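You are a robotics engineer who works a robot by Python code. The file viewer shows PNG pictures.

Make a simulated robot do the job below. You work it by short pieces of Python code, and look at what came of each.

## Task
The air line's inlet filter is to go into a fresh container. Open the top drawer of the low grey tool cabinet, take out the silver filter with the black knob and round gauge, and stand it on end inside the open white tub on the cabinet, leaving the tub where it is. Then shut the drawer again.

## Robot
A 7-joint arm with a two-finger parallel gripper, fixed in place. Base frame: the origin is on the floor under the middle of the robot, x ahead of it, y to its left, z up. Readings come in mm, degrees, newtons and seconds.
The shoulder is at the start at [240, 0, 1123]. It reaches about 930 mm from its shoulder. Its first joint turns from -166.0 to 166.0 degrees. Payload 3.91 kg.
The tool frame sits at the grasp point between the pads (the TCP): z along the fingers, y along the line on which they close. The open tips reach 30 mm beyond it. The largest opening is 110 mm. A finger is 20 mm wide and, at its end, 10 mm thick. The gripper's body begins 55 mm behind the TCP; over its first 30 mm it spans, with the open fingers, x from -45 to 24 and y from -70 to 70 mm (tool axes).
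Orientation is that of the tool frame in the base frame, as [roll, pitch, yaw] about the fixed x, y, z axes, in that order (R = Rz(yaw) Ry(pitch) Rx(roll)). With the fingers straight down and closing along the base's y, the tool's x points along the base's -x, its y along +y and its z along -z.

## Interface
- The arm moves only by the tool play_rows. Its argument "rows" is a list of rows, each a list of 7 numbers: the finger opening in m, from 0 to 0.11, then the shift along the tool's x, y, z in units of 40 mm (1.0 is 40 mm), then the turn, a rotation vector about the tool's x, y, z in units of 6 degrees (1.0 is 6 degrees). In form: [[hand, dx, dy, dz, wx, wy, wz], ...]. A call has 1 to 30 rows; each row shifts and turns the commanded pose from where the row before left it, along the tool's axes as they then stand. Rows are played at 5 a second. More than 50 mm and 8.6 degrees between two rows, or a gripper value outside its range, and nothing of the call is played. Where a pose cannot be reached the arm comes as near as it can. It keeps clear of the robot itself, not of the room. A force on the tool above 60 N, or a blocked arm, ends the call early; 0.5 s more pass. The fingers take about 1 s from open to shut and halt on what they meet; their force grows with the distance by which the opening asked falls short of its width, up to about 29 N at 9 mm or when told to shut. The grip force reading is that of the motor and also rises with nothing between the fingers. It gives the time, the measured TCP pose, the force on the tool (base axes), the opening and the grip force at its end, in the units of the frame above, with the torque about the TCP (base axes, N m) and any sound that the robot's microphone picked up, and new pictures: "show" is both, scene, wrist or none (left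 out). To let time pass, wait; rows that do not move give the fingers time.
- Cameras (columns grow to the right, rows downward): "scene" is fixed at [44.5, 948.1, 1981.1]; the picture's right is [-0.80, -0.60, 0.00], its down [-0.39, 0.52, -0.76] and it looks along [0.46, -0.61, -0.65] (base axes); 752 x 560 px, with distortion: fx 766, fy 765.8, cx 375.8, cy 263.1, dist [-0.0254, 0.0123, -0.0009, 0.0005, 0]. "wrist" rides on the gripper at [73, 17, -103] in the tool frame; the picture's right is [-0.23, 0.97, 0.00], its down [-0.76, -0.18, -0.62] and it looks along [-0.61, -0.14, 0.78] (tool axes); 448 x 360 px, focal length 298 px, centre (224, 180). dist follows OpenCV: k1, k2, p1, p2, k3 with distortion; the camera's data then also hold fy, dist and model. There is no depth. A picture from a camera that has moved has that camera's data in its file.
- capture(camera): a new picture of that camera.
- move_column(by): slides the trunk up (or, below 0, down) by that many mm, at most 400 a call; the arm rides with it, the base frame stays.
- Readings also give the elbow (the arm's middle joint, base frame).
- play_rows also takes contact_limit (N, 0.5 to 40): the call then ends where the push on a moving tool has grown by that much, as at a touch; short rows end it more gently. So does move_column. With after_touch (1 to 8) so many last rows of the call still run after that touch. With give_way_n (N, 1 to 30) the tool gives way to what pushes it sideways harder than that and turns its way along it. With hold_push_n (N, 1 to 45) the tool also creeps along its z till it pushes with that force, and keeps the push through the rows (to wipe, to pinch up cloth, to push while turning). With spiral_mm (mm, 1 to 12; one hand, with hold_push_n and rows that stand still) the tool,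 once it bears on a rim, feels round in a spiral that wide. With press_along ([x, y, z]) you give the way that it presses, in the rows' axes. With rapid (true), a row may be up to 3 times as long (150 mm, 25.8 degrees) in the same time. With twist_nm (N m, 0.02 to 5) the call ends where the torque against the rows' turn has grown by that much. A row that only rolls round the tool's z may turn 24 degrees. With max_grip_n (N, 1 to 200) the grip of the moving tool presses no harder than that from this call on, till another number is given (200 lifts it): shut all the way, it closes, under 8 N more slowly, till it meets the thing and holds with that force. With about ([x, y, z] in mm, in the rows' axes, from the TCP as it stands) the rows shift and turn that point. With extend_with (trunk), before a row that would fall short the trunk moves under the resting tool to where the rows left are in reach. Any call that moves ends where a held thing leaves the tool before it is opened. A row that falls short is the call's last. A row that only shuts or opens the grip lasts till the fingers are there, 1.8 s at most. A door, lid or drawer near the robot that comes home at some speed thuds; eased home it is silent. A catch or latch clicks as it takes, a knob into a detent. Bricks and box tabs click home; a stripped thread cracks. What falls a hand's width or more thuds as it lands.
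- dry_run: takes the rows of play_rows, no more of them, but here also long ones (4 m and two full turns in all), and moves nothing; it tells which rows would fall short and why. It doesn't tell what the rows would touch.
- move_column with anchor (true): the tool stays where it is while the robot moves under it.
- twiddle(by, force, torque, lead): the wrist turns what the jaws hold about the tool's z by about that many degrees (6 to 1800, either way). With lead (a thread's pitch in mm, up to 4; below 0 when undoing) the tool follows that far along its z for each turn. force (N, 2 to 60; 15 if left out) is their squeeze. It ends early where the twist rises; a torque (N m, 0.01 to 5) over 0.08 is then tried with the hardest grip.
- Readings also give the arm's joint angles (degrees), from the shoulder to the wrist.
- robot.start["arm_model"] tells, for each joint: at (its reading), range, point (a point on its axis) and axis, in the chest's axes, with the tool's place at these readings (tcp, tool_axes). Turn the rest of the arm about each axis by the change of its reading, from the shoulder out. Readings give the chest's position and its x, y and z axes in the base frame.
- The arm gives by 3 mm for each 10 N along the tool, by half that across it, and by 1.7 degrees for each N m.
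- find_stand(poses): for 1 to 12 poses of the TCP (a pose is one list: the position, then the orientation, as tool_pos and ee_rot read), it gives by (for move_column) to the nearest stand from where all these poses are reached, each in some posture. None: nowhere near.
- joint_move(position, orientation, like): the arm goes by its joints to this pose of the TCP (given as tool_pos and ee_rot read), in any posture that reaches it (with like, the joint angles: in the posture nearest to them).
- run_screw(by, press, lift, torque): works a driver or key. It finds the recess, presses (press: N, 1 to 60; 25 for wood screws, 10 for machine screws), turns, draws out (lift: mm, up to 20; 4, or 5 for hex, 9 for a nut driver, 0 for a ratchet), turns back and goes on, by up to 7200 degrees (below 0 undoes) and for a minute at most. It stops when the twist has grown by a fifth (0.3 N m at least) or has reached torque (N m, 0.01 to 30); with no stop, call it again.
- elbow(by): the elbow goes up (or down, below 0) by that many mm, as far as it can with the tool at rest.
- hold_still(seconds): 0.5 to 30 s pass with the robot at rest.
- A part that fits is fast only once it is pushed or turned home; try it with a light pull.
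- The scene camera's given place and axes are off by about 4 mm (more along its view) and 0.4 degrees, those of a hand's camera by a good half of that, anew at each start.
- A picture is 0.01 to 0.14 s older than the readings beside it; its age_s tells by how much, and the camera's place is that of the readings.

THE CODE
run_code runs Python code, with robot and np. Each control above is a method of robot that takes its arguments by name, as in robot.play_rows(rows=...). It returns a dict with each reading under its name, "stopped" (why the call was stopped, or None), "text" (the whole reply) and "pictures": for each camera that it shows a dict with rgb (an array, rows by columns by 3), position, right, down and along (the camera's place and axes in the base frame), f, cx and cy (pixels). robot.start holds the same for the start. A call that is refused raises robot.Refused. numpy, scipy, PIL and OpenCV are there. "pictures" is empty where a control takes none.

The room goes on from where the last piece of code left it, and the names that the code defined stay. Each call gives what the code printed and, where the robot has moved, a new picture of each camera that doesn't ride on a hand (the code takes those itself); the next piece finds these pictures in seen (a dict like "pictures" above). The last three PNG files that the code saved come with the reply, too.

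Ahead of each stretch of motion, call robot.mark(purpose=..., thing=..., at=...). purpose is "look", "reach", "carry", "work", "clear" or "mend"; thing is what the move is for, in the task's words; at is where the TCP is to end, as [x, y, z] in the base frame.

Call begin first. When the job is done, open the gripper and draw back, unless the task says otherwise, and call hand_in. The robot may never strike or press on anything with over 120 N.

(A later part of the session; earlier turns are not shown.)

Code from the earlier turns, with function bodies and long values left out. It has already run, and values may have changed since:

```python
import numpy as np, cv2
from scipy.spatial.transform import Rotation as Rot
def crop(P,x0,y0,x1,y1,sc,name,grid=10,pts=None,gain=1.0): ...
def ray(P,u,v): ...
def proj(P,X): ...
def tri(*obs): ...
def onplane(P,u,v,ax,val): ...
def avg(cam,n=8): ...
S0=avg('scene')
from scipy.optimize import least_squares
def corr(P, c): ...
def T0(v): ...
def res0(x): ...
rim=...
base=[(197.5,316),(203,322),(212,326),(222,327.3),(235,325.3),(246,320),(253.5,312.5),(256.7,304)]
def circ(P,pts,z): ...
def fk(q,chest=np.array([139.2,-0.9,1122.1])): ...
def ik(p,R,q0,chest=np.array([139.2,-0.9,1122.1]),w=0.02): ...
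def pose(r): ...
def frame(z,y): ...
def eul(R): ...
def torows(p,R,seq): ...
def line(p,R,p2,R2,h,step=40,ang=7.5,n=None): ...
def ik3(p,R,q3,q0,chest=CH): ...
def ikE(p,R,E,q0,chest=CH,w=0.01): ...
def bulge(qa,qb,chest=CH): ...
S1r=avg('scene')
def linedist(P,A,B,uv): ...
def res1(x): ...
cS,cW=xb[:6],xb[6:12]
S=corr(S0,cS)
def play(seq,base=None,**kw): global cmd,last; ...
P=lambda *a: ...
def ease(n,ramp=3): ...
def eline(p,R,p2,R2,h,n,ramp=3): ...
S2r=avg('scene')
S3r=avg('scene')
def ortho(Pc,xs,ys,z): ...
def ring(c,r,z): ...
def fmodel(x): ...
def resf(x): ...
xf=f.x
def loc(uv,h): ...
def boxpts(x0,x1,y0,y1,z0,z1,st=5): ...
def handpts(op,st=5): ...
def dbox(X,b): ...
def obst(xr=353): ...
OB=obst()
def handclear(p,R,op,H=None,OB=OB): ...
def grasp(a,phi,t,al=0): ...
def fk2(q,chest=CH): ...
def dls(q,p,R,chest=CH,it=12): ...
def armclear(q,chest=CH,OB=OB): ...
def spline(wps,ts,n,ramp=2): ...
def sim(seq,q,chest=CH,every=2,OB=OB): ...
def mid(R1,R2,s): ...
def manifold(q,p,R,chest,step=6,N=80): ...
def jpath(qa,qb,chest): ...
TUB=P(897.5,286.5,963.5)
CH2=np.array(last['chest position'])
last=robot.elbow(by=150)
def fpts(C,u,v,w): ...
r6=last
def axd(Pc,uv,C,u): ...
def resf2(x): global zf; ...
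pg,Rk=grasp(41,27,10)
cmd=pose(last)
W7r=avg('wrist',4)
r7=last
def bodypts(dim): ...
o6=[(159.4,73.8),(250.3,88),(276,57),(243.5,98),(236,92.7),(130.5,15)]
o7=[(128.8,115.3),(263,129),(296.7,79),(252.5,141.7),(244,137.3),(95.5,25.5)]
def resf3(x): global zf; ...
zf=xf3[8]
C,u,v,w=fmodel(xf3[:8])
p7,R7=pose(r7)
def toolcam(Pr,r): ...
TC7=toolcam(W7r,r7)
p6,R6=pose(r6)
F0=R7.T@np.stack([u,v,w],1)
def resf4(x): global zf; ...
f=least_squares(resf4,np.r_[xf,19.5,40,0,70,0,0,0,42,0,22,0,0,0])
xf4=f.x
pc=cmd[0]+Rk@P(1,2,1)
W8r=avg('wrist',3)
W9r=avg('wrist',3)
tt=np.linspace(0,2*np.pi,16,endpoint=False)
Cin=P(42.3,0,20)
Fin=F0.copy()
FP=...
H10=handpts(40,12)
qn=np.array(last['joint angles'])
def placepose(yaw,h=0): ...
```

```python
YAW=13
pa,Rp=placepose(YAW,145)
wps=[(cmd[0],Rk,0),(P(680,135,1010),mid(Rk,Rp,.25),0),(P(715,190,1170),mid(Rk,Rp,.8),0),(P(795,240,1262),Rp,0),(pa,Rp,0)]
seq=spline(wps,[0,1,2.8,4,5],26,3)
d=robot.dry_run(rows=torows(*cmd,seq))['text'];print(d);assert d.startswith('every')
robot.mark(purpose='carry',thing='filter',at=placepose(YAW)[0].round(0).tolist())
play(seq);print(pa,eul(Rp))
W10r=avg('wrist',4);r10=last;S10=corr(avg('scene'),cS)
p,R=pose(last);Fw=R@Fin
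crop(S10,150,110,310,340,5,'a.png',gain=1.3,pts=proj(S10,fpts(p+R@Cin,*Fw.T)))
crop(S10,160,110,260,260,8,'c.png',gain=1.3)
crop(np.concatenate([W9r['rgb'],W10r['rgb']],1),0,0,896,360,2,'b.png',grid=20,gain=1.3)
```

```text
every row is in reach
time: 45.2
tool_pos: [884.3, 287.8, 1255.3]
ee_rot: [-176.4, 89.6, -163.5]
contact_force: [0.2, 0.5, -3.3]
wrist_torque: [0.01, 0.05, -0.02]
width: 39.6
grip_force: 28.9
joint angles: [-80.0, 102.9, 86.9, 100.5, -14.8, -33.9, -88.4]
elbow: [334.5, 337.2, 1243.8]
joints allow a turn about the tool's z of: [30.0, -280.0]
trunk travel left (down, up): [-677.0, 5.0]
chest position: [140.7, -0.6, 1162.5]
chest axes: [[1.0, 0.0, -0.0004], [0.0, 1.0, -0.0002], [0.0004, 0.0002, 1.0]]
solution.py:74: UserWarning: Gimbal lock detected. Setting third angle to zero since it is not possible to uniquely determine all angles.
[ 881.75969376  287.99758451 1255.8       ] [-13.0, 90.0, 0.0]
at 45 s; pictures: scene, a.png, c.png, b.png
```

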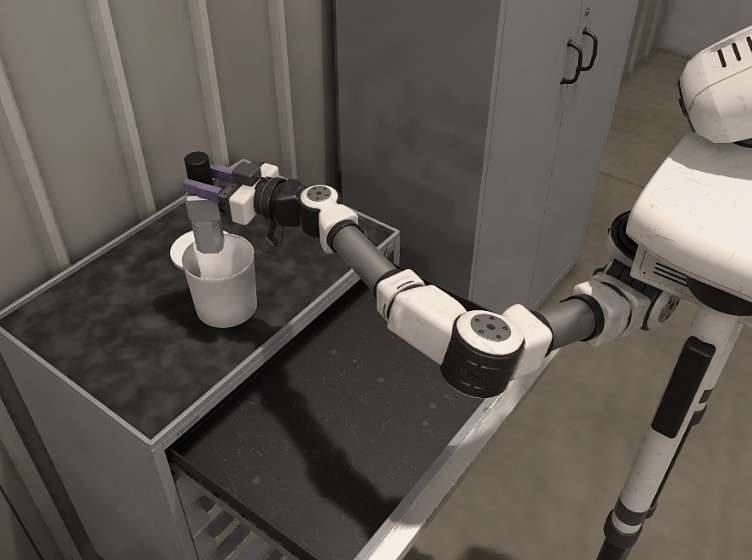

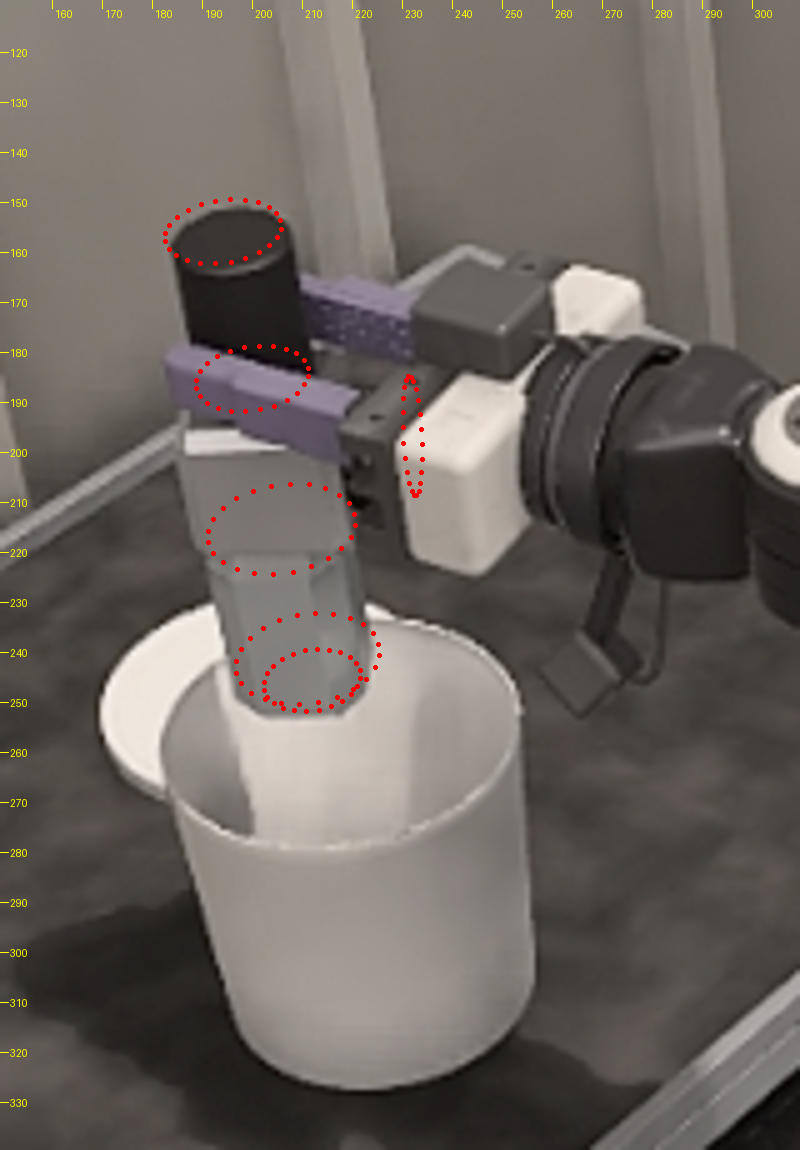

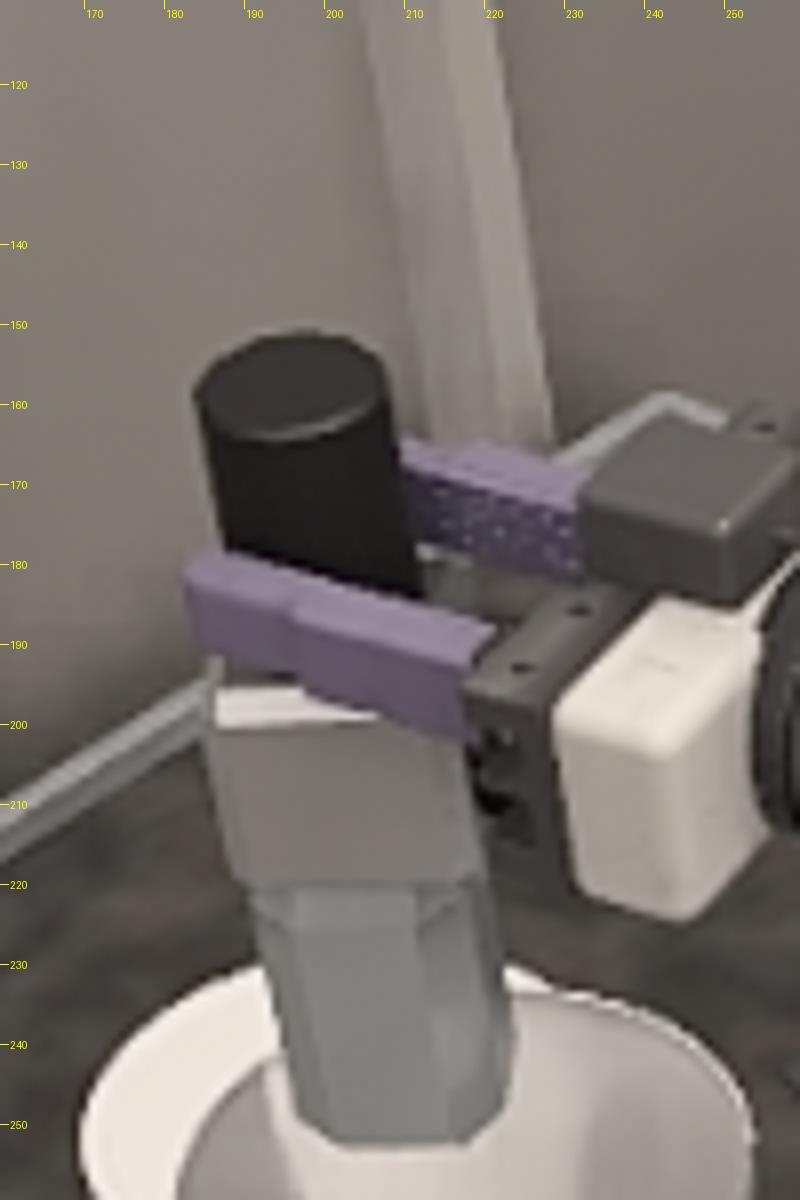

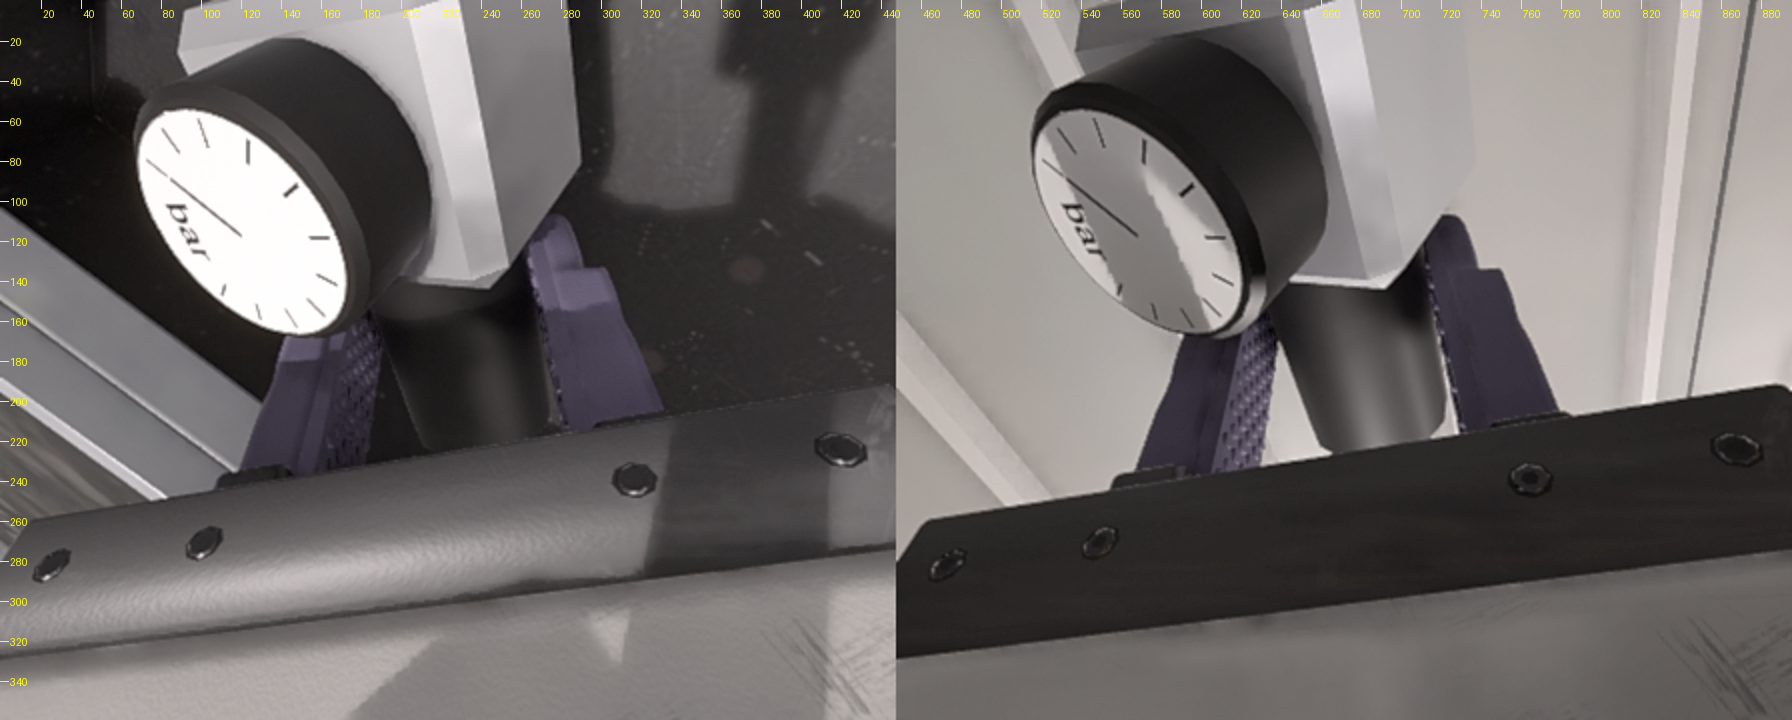

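```python
cmd=pose(last)
robot.mark(purpose='carry',thing='filter',at=placepose(YAW)[0].round(0).tolist())
play(eline(cmd[0],cmd[1],placepose(YAW,9)[0],Rp,0,9,3))
assert not last['stopped'] and last['contact_force'][2]<-1.5
play(line(cmd[0],Rp,placepose(YAW,-7)[0],Rp,0,n=11),contact_limit=3)
r11=last;S11=corr(avg('scene'),cS);W11r=avg('wrist',4)
crop(S11,160,190,320,340,8,'a.png',gain=1.3,pts=np.r_[rim,base])
crop(np.concatenate([W10r['rgb'],W11r['rgb']],1),0,0,896,360,2,'b.png',grid=20,gain=1.3)
```

```text
time: 47.2
tool_pos: [877.8, 286.9, 1141.0]
ee_rot: [3.9, 87.3, 16.9]
contact_force: [1.0, 1.1, 35.0]
wrist_torque: [-0.09, -0.38, -0.03]
width: 39.6
grip_force: 29.2
joint angles: [-80.1, 84.2, 90.2, 102.5, 8.4, -35.3, -91.5]
elbow: [332.9, 348.0, 1126.3]
joints allow a turn about the tool's z of: [320.0, -310.0]
trunk travel left (down, up): [-677.0, 5.0]
chest position: [136.5, -0.5, 1162.6]
chest axes: [[1.0, 0.0, 0.0038], [0.0, 1.0, 0.0013], [-0.0038, -0.0013, 1.0]]
Traceback (most recent call last):
  File "code40", line 5, in <module>
    assert not last['stopped'] and last['contact_force'][2]<-1.5
           ^^^^^^^^^^^^^^^^^^^^^^^^^^^^^^^^^^^^^^^^^^^^^^^^^^^^^
AssertionError
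at 47 s; pictures: scene
```

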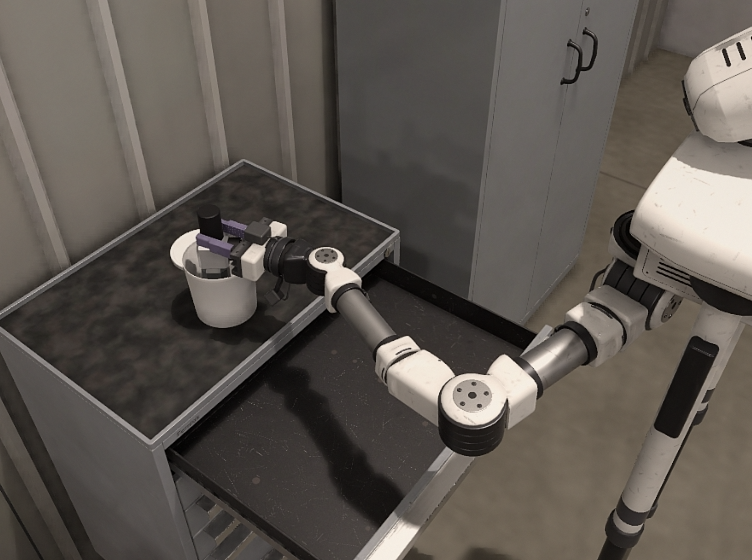

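```python
r11=last;S11=corr(avg('scene'),cS);W11r=avg('wrist',4)
p,R=pose(last);print(R.round(3),'bottom',p+R@P(147.3,0,20))
crop(S11,160,190,320,340,8,'a.png',gain=1.3,pts=np.r_[rim,base])
crop(S11,160,190,320,340,8,'c.png',gain=1.3,pts=proj(S11,fpts(p+R@Cin,*(R@Fin).T)))
crop(np.concatenate([W10r['rgb'],W11r['rgb']],1),0,0,896,360,2,'b.png',grid=20,gain=1.3)
```

```text
[[ 0.045 -0.225  0.973]
 [ 0.014  0.974  0.225]
 [-0.999  0.003  0.047]] bottom [903.90532598 293.40970034 994.80346872]
at 47 s; pictures: a.png, c.png, b.png
```

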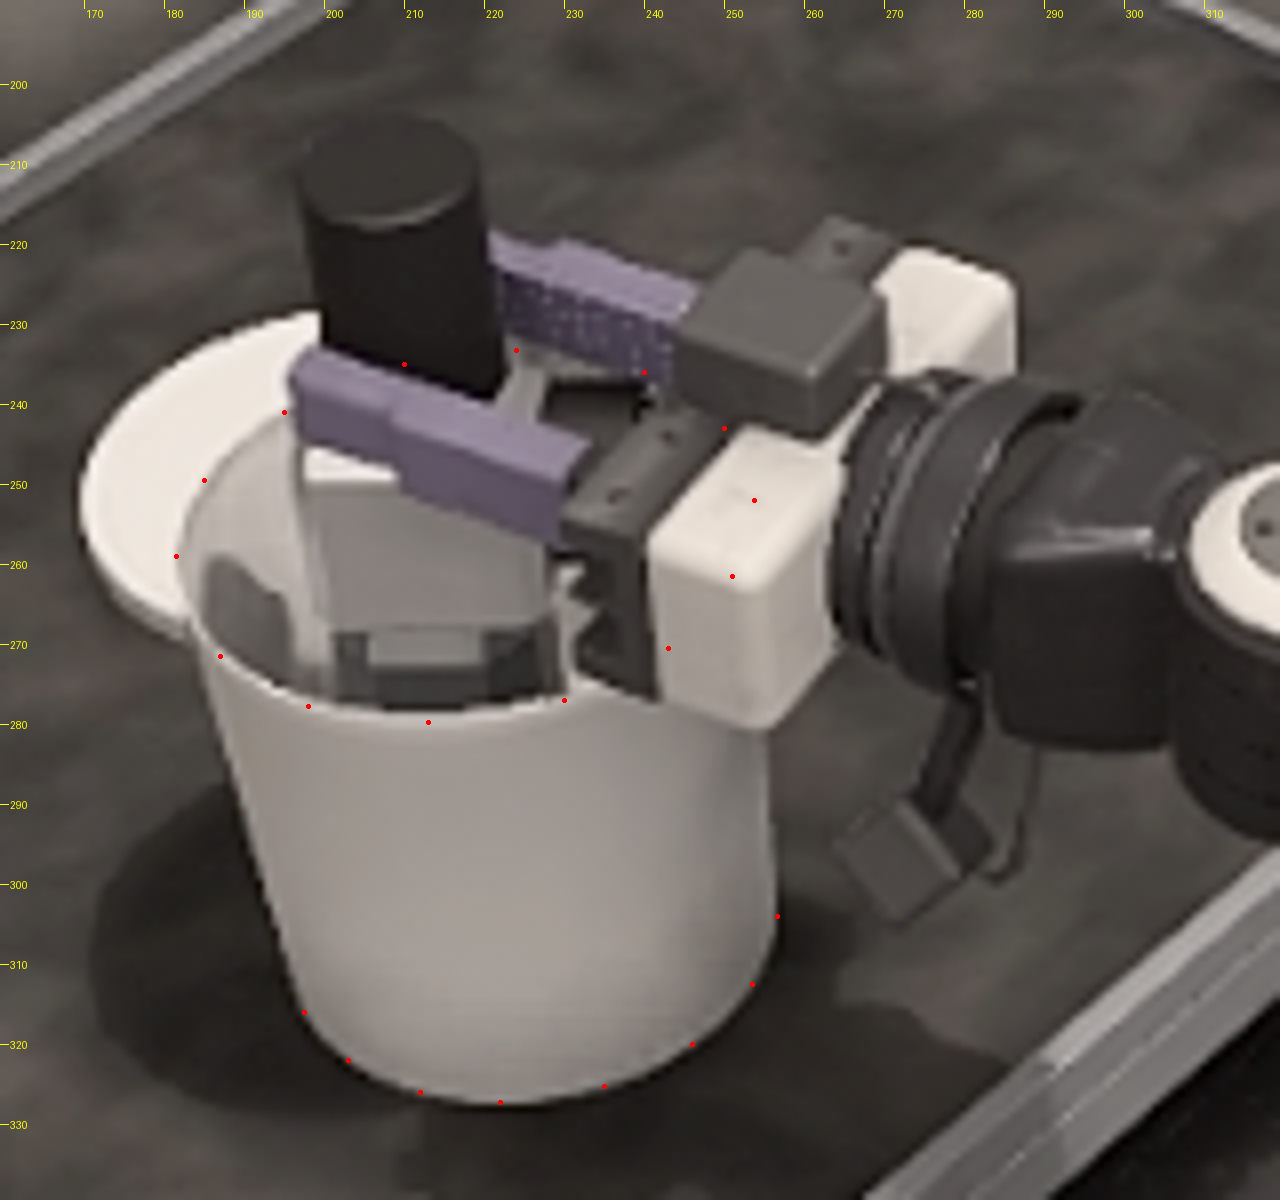

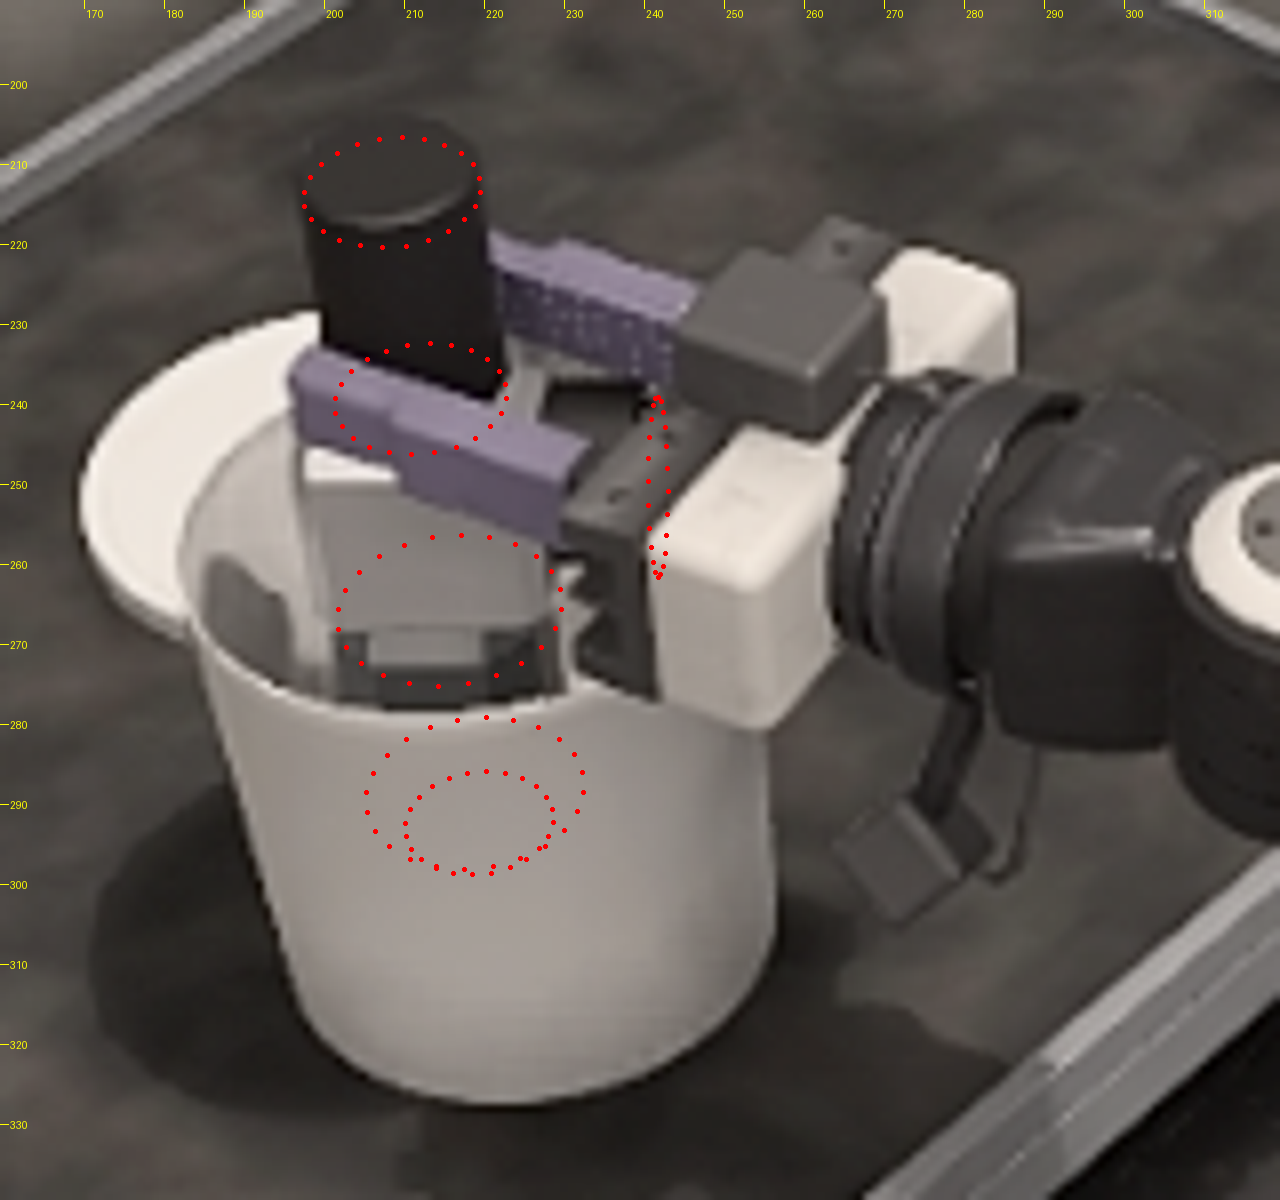

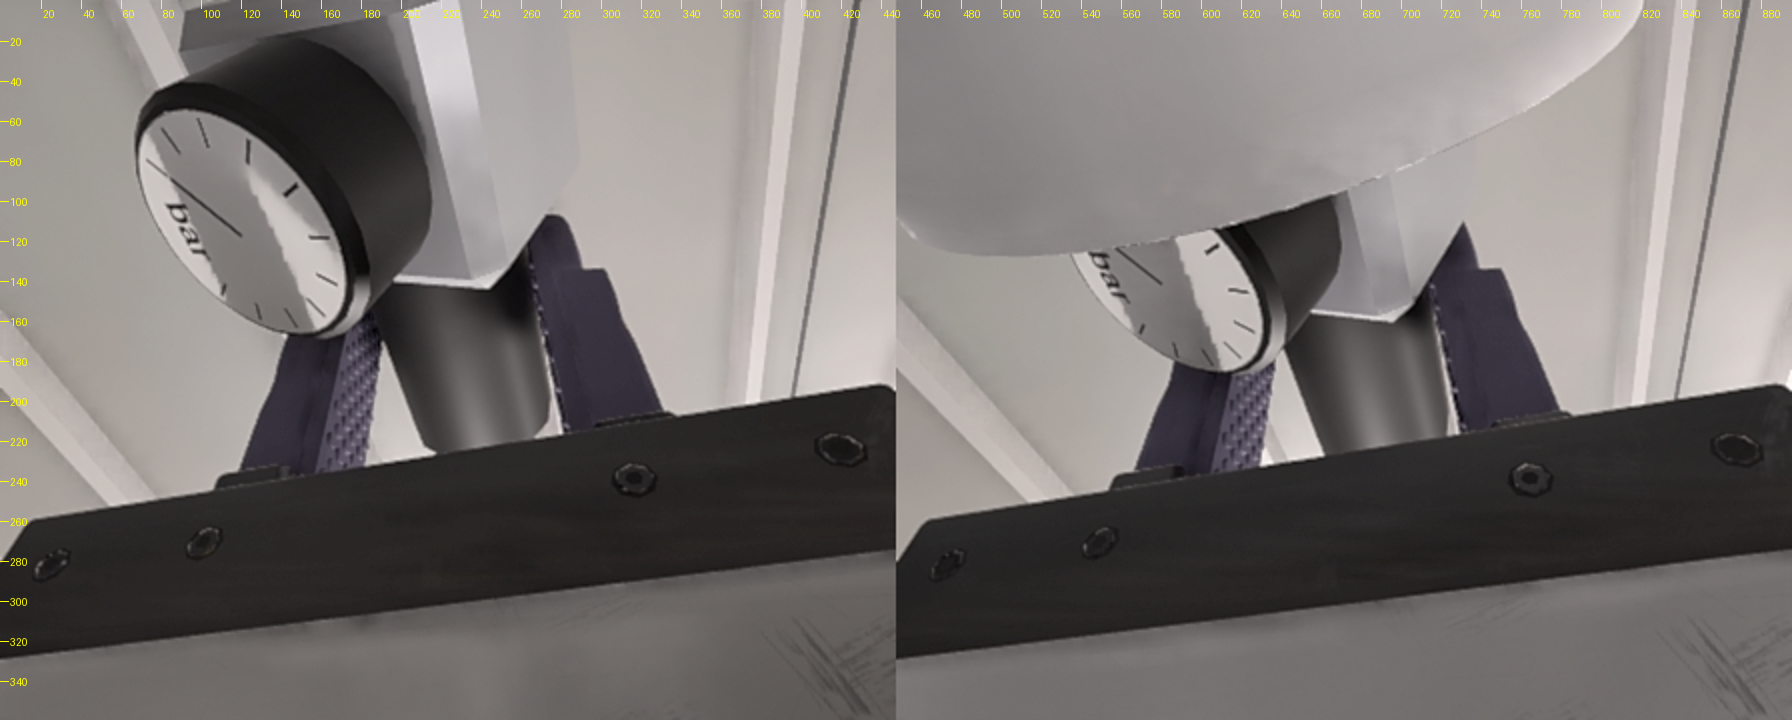

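```python
def stretch(Pc,lo,hi):
    return np.clip((Pc['rgb'].astype(float).mean(2,keepdims=True).repeat(3,2)-lo)/(hi-lo)*255,0,255).astype(np.uint8)
Sav=dict(S);Sav['rgb']=np.mean([x['rgb'] for x in (S0,S1r,S2r,S3r)],0)
crop(stretch(Sav,140,225),175,225,260,290,14,'a.png',pts=proj(S,ring(TUB,56.5,1003))[::2])
crop(stretch(S10,140,235),175,225,260,290,14,'b.png')
print(Sav['rgb'].mean(2)[236:282:2,[205,212,220,226]].round(1).T)
crop(W11r,60,60,320,230,5,'c.png',gain=1.2)
```

```text
[[210.7 204.8 222.2 219.3 220.8 220.  219.1 217.2 216.2 215.2 211.8 209.2 208.2 205.  202.5 197.2 192.2 185.1 180.3 176.7 170.8 185.6 143.8]
 [202.1 219.8 218.3 217.2 216.4 213.9 212.1 211.5 210.5 207.9 206.6 204.4 201.5 199.9 198.6 194.1 191.2 183.8 178.6 172.8 165.4 160.9 160.8]
 [209.  214.6 213.4 214.4 212.9 211.6 207.2 205.5 202.1 199.8 196.7 193.8 192.2 191.2 183.8 181.3 175.6 174.1 169.9 163.9 152.8 182.2 149.4]
 [203.5 210.  206.  206.5 204.9 203.2 201.6 198.6 195.2 193.4 191.6 190.4 186.5 184.2 178.  178.  174.5 170.5 165.5 159.8 151.  188.2 137. ]]
at 47 s; pictures: a.png, b.png, c.png
```

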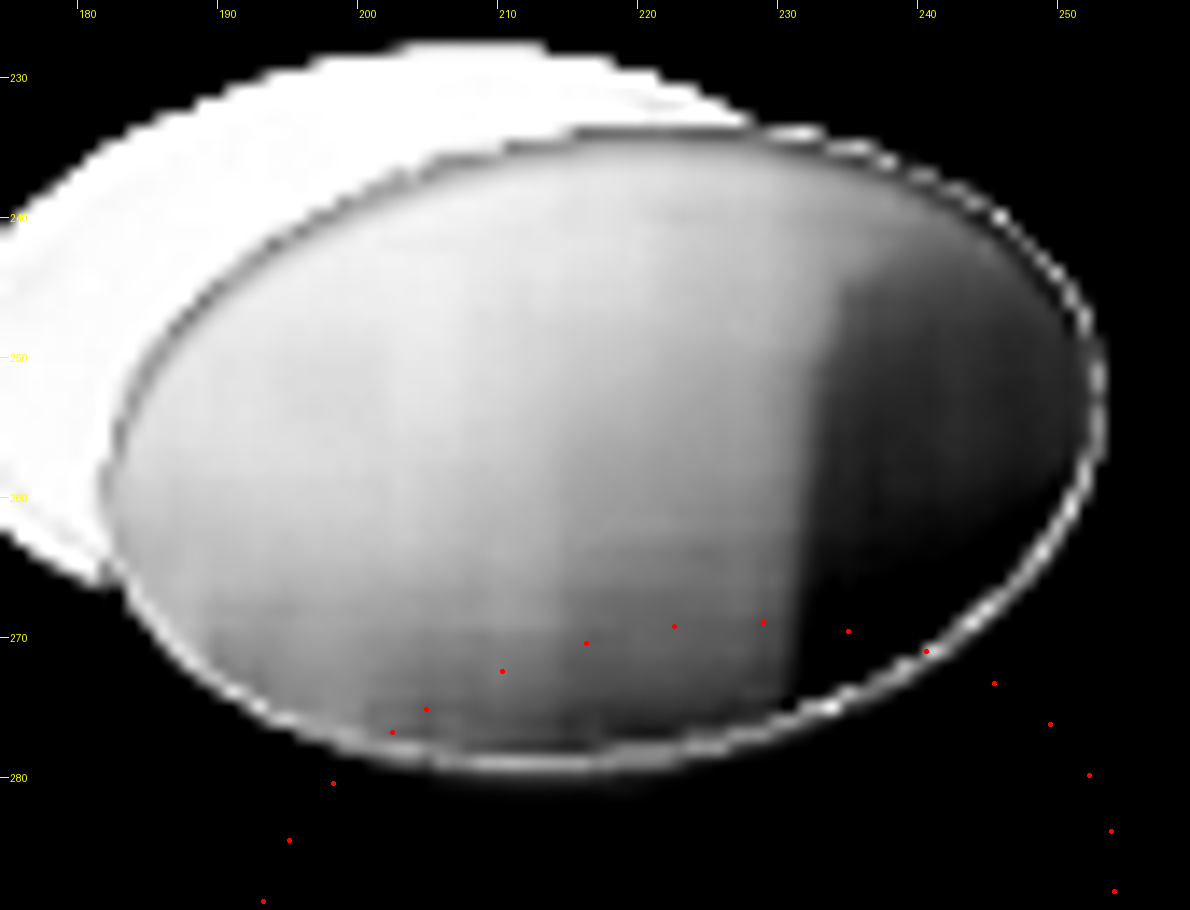

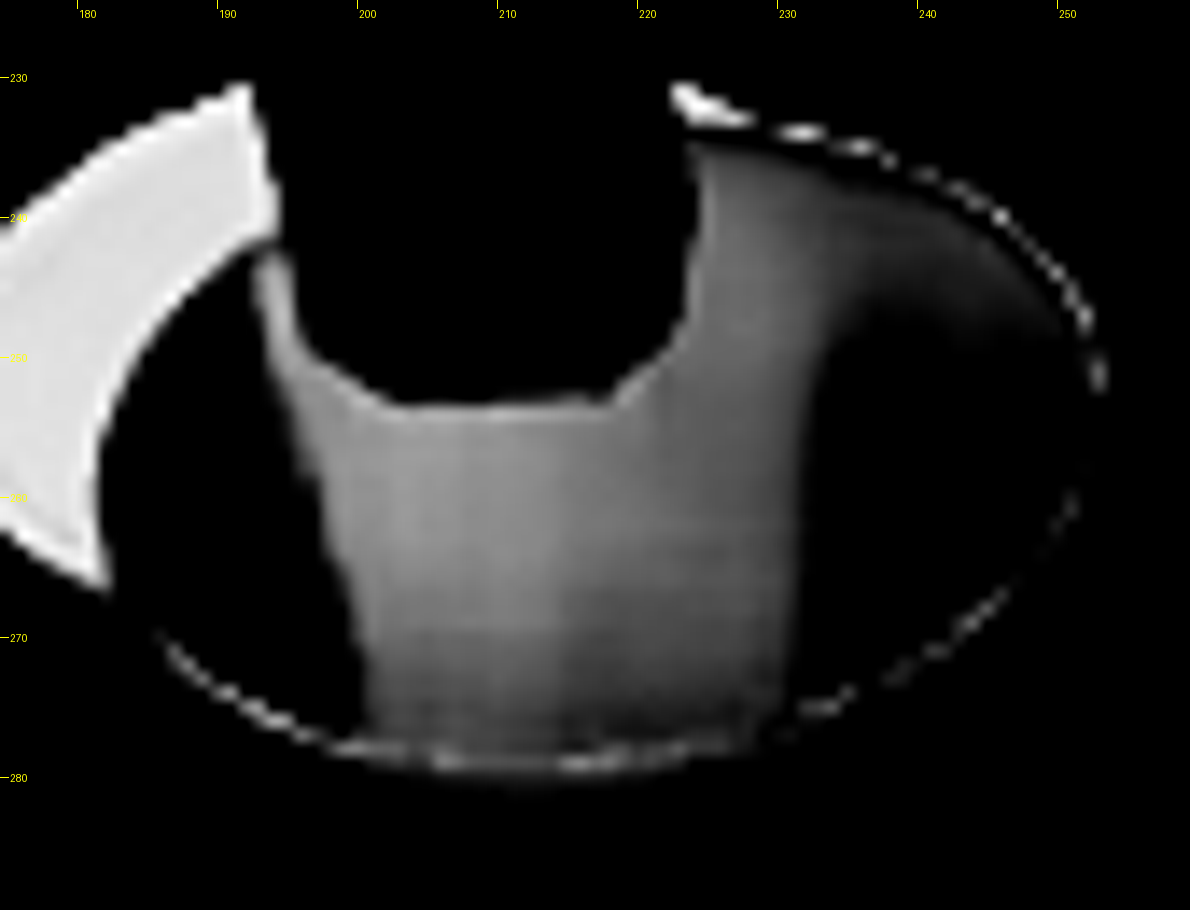

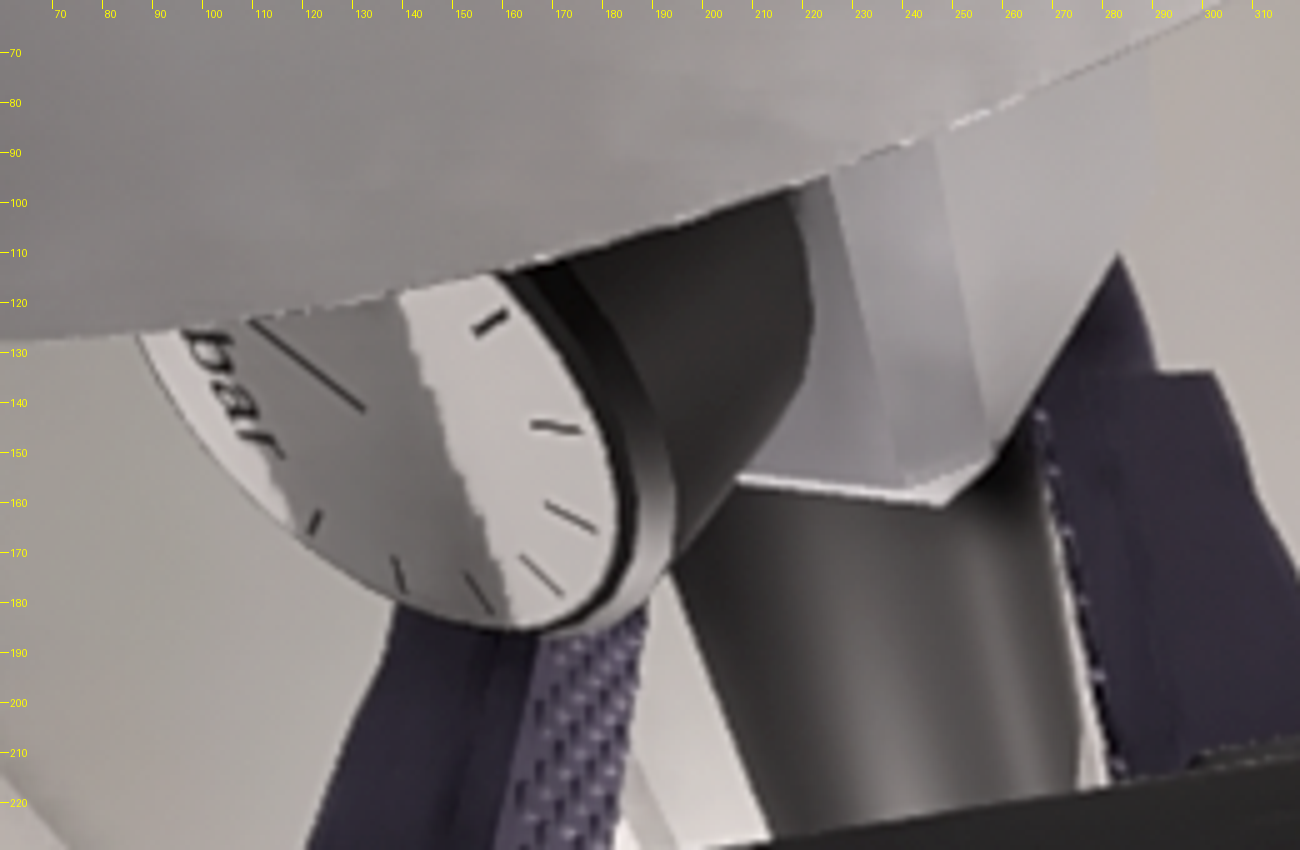

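```python
dims=xf4[3:8];BP=bodypts(dims)
def pnp(idx,ob,sil,x0=(40,0,20,0,0,0)):
    def r(x):
        F=Rot.from_rotvec(np.radians(x[3:])).as_matrix()@F0;X=x[:3]+BP[idx]@F.T
        return np.r_[(proj(TC7,X)-ob).ravel()/.7,[(axd(TC7,uv,x[:3],F[:,0])-19.7)/.4 for uv in sil],F[1,0]/0.005]
    f=least_squares(r,np.array(x0,float));F=Rot.from_rotvec(np.radians(f.x[3:])).as_matrix()@F0
    print(f.x.round(1),F[:,0].round(3),f.fun.round(1));return f.x[:3],F
C9,F9=pnp([0,1,2,3,4,5],[(120.3,117.6),(254.5,132.3),(290.5,80.7),(244.3,144),(234.8,139),(88,25.7)],[(190,165),(208,213),(272,195)])
C11,F11=pnp([0,1,3,4,2],[(132.5,141.7),(257.8,151),(248.5,160.7),(240,156.5),(291.5,97)],[(194,175),(213,225),(275.5,203)])
p,R=pose(r11);Cw=p+R@C11;Fw=R@F11;print('body',Cw.round(1),'axis',Fw[:,0].round(3),'gauge dir',Fw[:,2].round(2),'foot',(Cw-105*Fw[:,0]).round(1),'gauge low tip',(Cw-21*Fw[:,0]+48*Fw[:,2]).round(1))
W11=corr(W11r,cW)
rim11=[(10,118),(30,125),(60,127),(100,124.5),(140,118),(190,104),(240,88.5),(290,66.5),(330,44),(360,21),(372,3)]
def rr(x):
    a=[np.hypot(*(onplane2(W11,uv,x[2])-x[:2]))-x[3] for uv in rim11];b=[np.hypot(*(onplane2(S,uv,x[2])-x[:2]))-x[3] for uv in rim];return np.r_[a,b]
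def onplane2(Pc,uv,z):
    o,d=ray(Pc,*uv);return (o+d*(z-o[2])/d[2])[:2]
f=least_squares(rr,[897,286,1084,64]);print('rim',f.x.round(1),f.fun.round(1))
Fc=np.array(r11['contact_force'])-P(0,0,-3.5);Tc=np.array(r11['wrist_torque'])-P(0,.06,0)
r0=np.cross(Fc,Tc)/(Fc@Fc)*1000
for z in (1084,1001):print('line of force at',z,(p+r0+Fc*(z-p[2]-r0[2])/Fc[2]).round(1))
crop(np.concatenate([S3r['rgb'][260:335,175:265],S11['rgb'][260:335,175:265],np.clip(128+2*(S11['rgb'].astype(int)-S3r['rgb']),0,255).astype(np.uint8)[260:335,175:265]],1),0,0,270,75,6,'a.png')
```

```text
[42.9  0.6 20.7  0.1  1.   1. ] [-1.    -0.003  0.017] [ 0.5  0.3 -0.3  0.2 -1.6 -0.3 -1.  -0.5  0.3  1.1  0.6 -1.  -1.1 -1.  -3.6 -0.5]
[35.   0.7 21.1  0.1  1.6  0.9] [-1.    -0.001  0.027] [ 0.6 -0.7  0.5 -0.4 -1.  -0.4 -0.2  2.1 -0.5 -0.6 -0.4 -0.3 -1.3 -0.2]
body [ 899.7  292.8 1107.1] axis [-0.019 -0.009  1.   ] gauge dir [-0.77 -0.64 -0.02] foot [ 901.7  293.7 1002.1] gauge low tip [ 863.3  262.2 1085.1]
rim [ 896.1  287.1 1085.9   63.7] [-1.1 -0.4  0.1  0.7  1.   0.5  0.8  0.2 -0.5 -1.2 -2.2  0.4  0.6 -0.3 -0.6 -0.1  0.5  0.   0.  -0.6  0.4  0.6  0.5  0.6  0.1]
line of force at 1084 [ 887.7  283.  1084. ]
line of force at 1001 [ 885.6  280.6 1001. ]
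at 47 s; pictures: a.png
```

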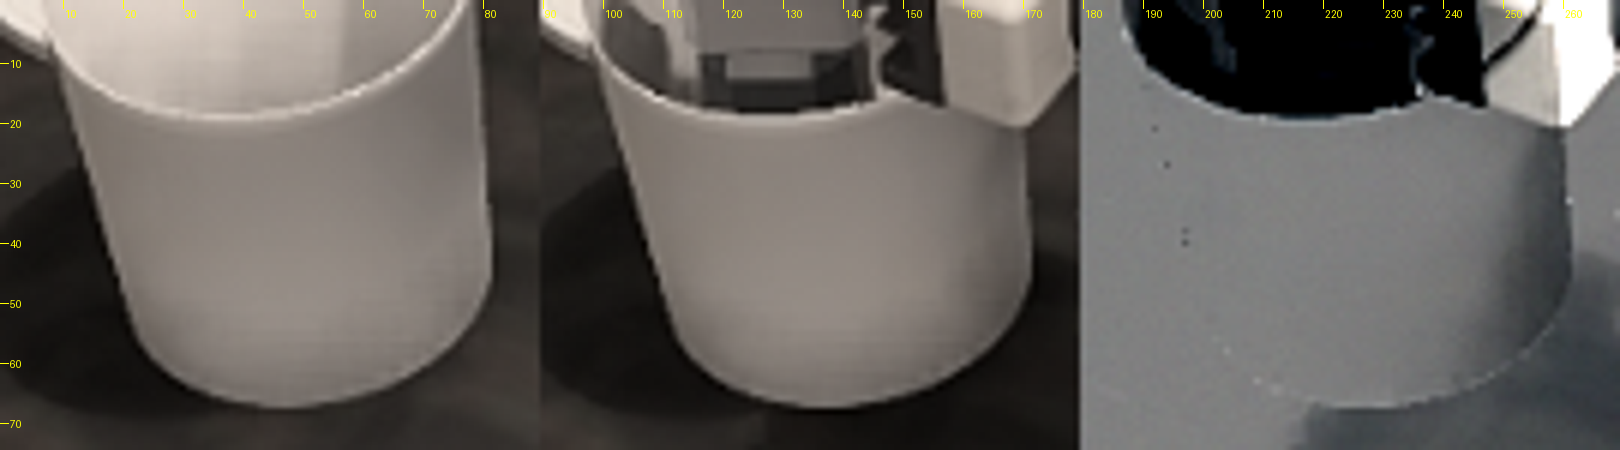

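```python
foot=Cw-105*Fw[:,0];fin=C11-105*F11[:,0]
def cop(r,zs=(1002,)):
    p,R=pose(r);Fc=np.array(r.get('mean force',r['contact_force']))-P(0,0,-3.5);Tc=np.array(r['wrist_torque'])-P(0,.06,0)
    r0=np.cross(Fc,Tc)/(Fc@Fc)*1000;ft=p+R@fin
    print('F',Fc.round(1),'foot',ft.round(1),'axis',(R@F11[:,0]).round(3),'cop-foot',[(p+r0+Fc*(z-p[2]-r0[2])/Fc[2]-ft).round(1) for z in zs])
Rq=Rot.from_rotvec(Rp[:,1]*np.radians(0.7)).as_matrix()@Rp
pq=foot-Rq@fin+P(0,0,-5);print(pq,(Rq@F11[:,0]).round(3))
robot.mark(purpose='mend',thing='filter',at=pq.round(0).tolist())
play(line(cmd[0],cmd[1],pq,Rq,0,n=3)+[(pq,Rq,0)]*4);r12=last;cop(r12)
W12r=avg('wrist',4);crop(np.concatenate([W11r['rgb'],W12r['rgb']],1),0,0,896,360,2,'b.png',grid=20,gain=1.3)
```

```text
[ 885.75389365  289.19496929 1137.22822985] [0.038 0.008 0.999]
time: 48.7
tool_pos: [884.4, 289.5, 1144.0]
ee_rot: [-13.1, 89.6, -0.2]
contact_force: [-0.3, 0.0, 5.5]
mean force: [-1.34, -0.21, 5.74]
wrist_torque: [0.01, -0.11, 0.02]
width: 39.4
grip_force: 29.3
joint angles: [-79.6, 86.9, 90.6, 101.9, 3.6, -35.4, -90.5]
elbow: [338.4, 349.4, 1142.7]
joints allow a turn about the tool's z of: [320.0, -300.0]
trunk travel left (down, up): [-677.0, 5.0]
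chest position: [139.1, 1.0, 1161.9]
chest axes: [[1.0, 0.0, 0.0007], [0.0, 1.0, 0.0002], [-0.0007, -0.0002, 1.0]]
F [-1.3 -0.2  9.2] foot [ 903.   294.4 1004.2] axis [0.019 0.005 1.   ] cop-foot [array([20.4, -0.2, -2.2])]
at 49 s; pictures: scene, b.png
```

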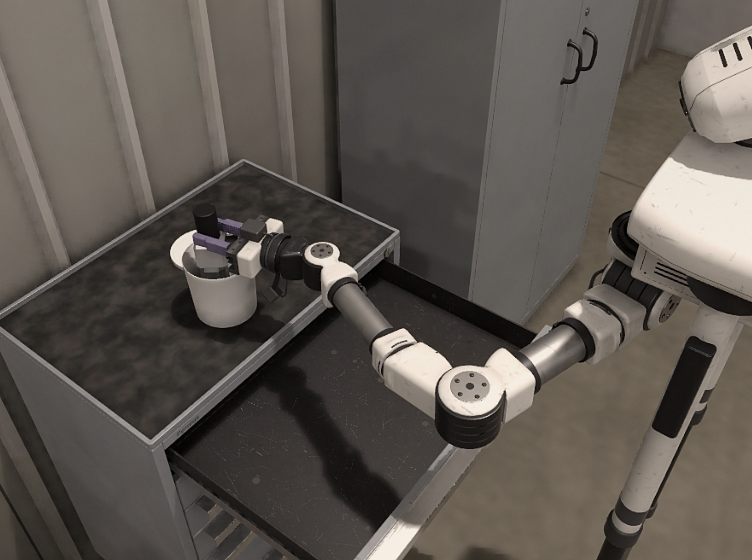

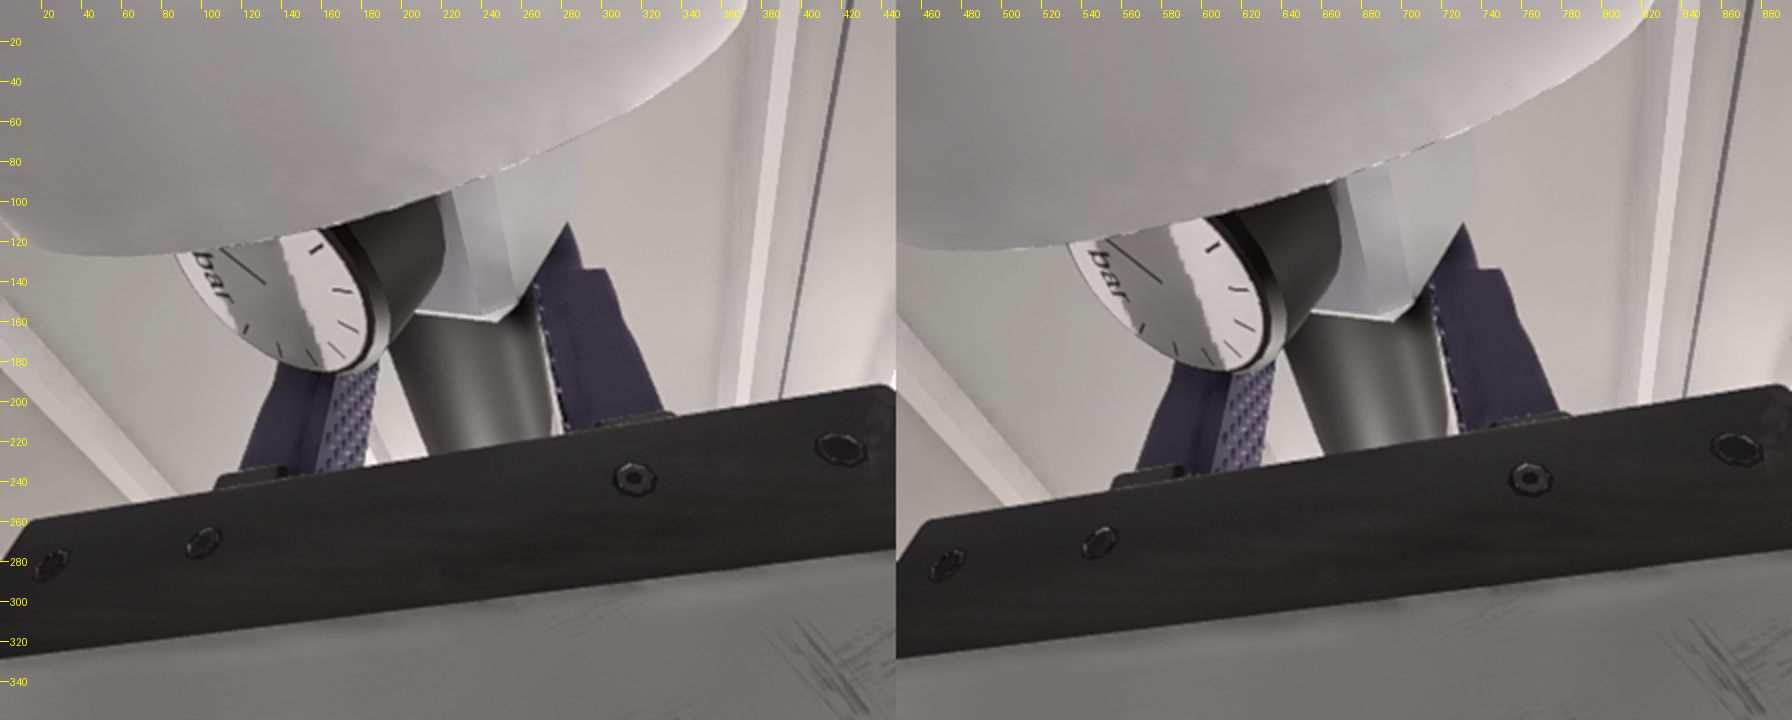

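```python
Rq2=Rot.from_rotvec(Rp[:,1]*np.radians(-0.8)).as_matrix()@Rp
pq2=foot-Rq2@fin;pq2[2]=1140.3;print(pq2)
robot.mark(purpose='carry',thing='filter',at=pq2.round(0).tolist())
play(line(cmd[0],cmd[1],pq2,Rq2,0,n=2));cop(last)
assert -3<last['contact_force'][2]<3
robot.mark(purpose='clear',thing='filter',at=pq2.round(0).tolist())
play([(pq2,Rq2,.062)]);r13=last
W13r=avg('wrist',4);S13=corr(avg('scene'),cS)
crop(S13,160,190,320,340,7,'a.png',gain=1.3)
crop(W13r,60,60,320,230,5,'c.png',gain=1.2)
```

```text
[ 882.18524085  288.37108087 1140.3       ]
time: 49.6
tool_pos: [882.6, 288.4, 1143.3]
ee_rot: [-7.5, 88.5, 5.6]
contact_force: [0.1, 0.5, 1.8]
wrist_torque: [-0.03, -0.08, 0.02]
width: 39.4
grip_force: 28.9
joint angles: [-80.1, 85.6, 90.1, 102.5, 5.4, -35.5, -90.6]
elbow: [336.6, 346.5, 1133.8]
joints allow a turn about the tool's z of: [320.0, -300.0]
trunk travel left (down, up): [-677.0, 5.0]
chest position: [139.4, 1.0, 1161.8]
chest axes: [[1.0, 0.0, 0.0004], [0.0, 1.0, 0.0001], [-0.0004, -0.0001, 1.0]]
F [0.1 0.5 5.3] foot [ 903.8  293.7 1003.9] axis [0.    0.002 1.   ] cop-foot [array([  2.6, -24.3,  -1.9])]
time: 51.1
tool_pos: [882.6, 288.4, 1143.4]
ee_rot: [-8.0, 88.6, 4.9]
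contact_force: [0.0, 0.1, 0.3]
mean force: [-0.05, 0.37, -0.55]
wrist_torque: [-0.03, 0.0, -0.01]
width: 62.3
grip_force: 0.2
joint angles: [-80.1, 85.6, 90.0, 102.6, 5.3, -35.4, -90.5]
elbow: [335.8, 347.3, 1135.6]
joints allow a turn about the tool's z of: [320.0, -300.0]
trunk travel left (down, up): [-677.0, 5.0]
chest position: [139.8, 0.1, 1162.9]
chest axes: [[1.0, 0.0, 0.0], [0.0, 1.0, 0.0], [0.0, 0.0, 1.0]]
at 51 s; pictures: scene, a.png, c.png
```

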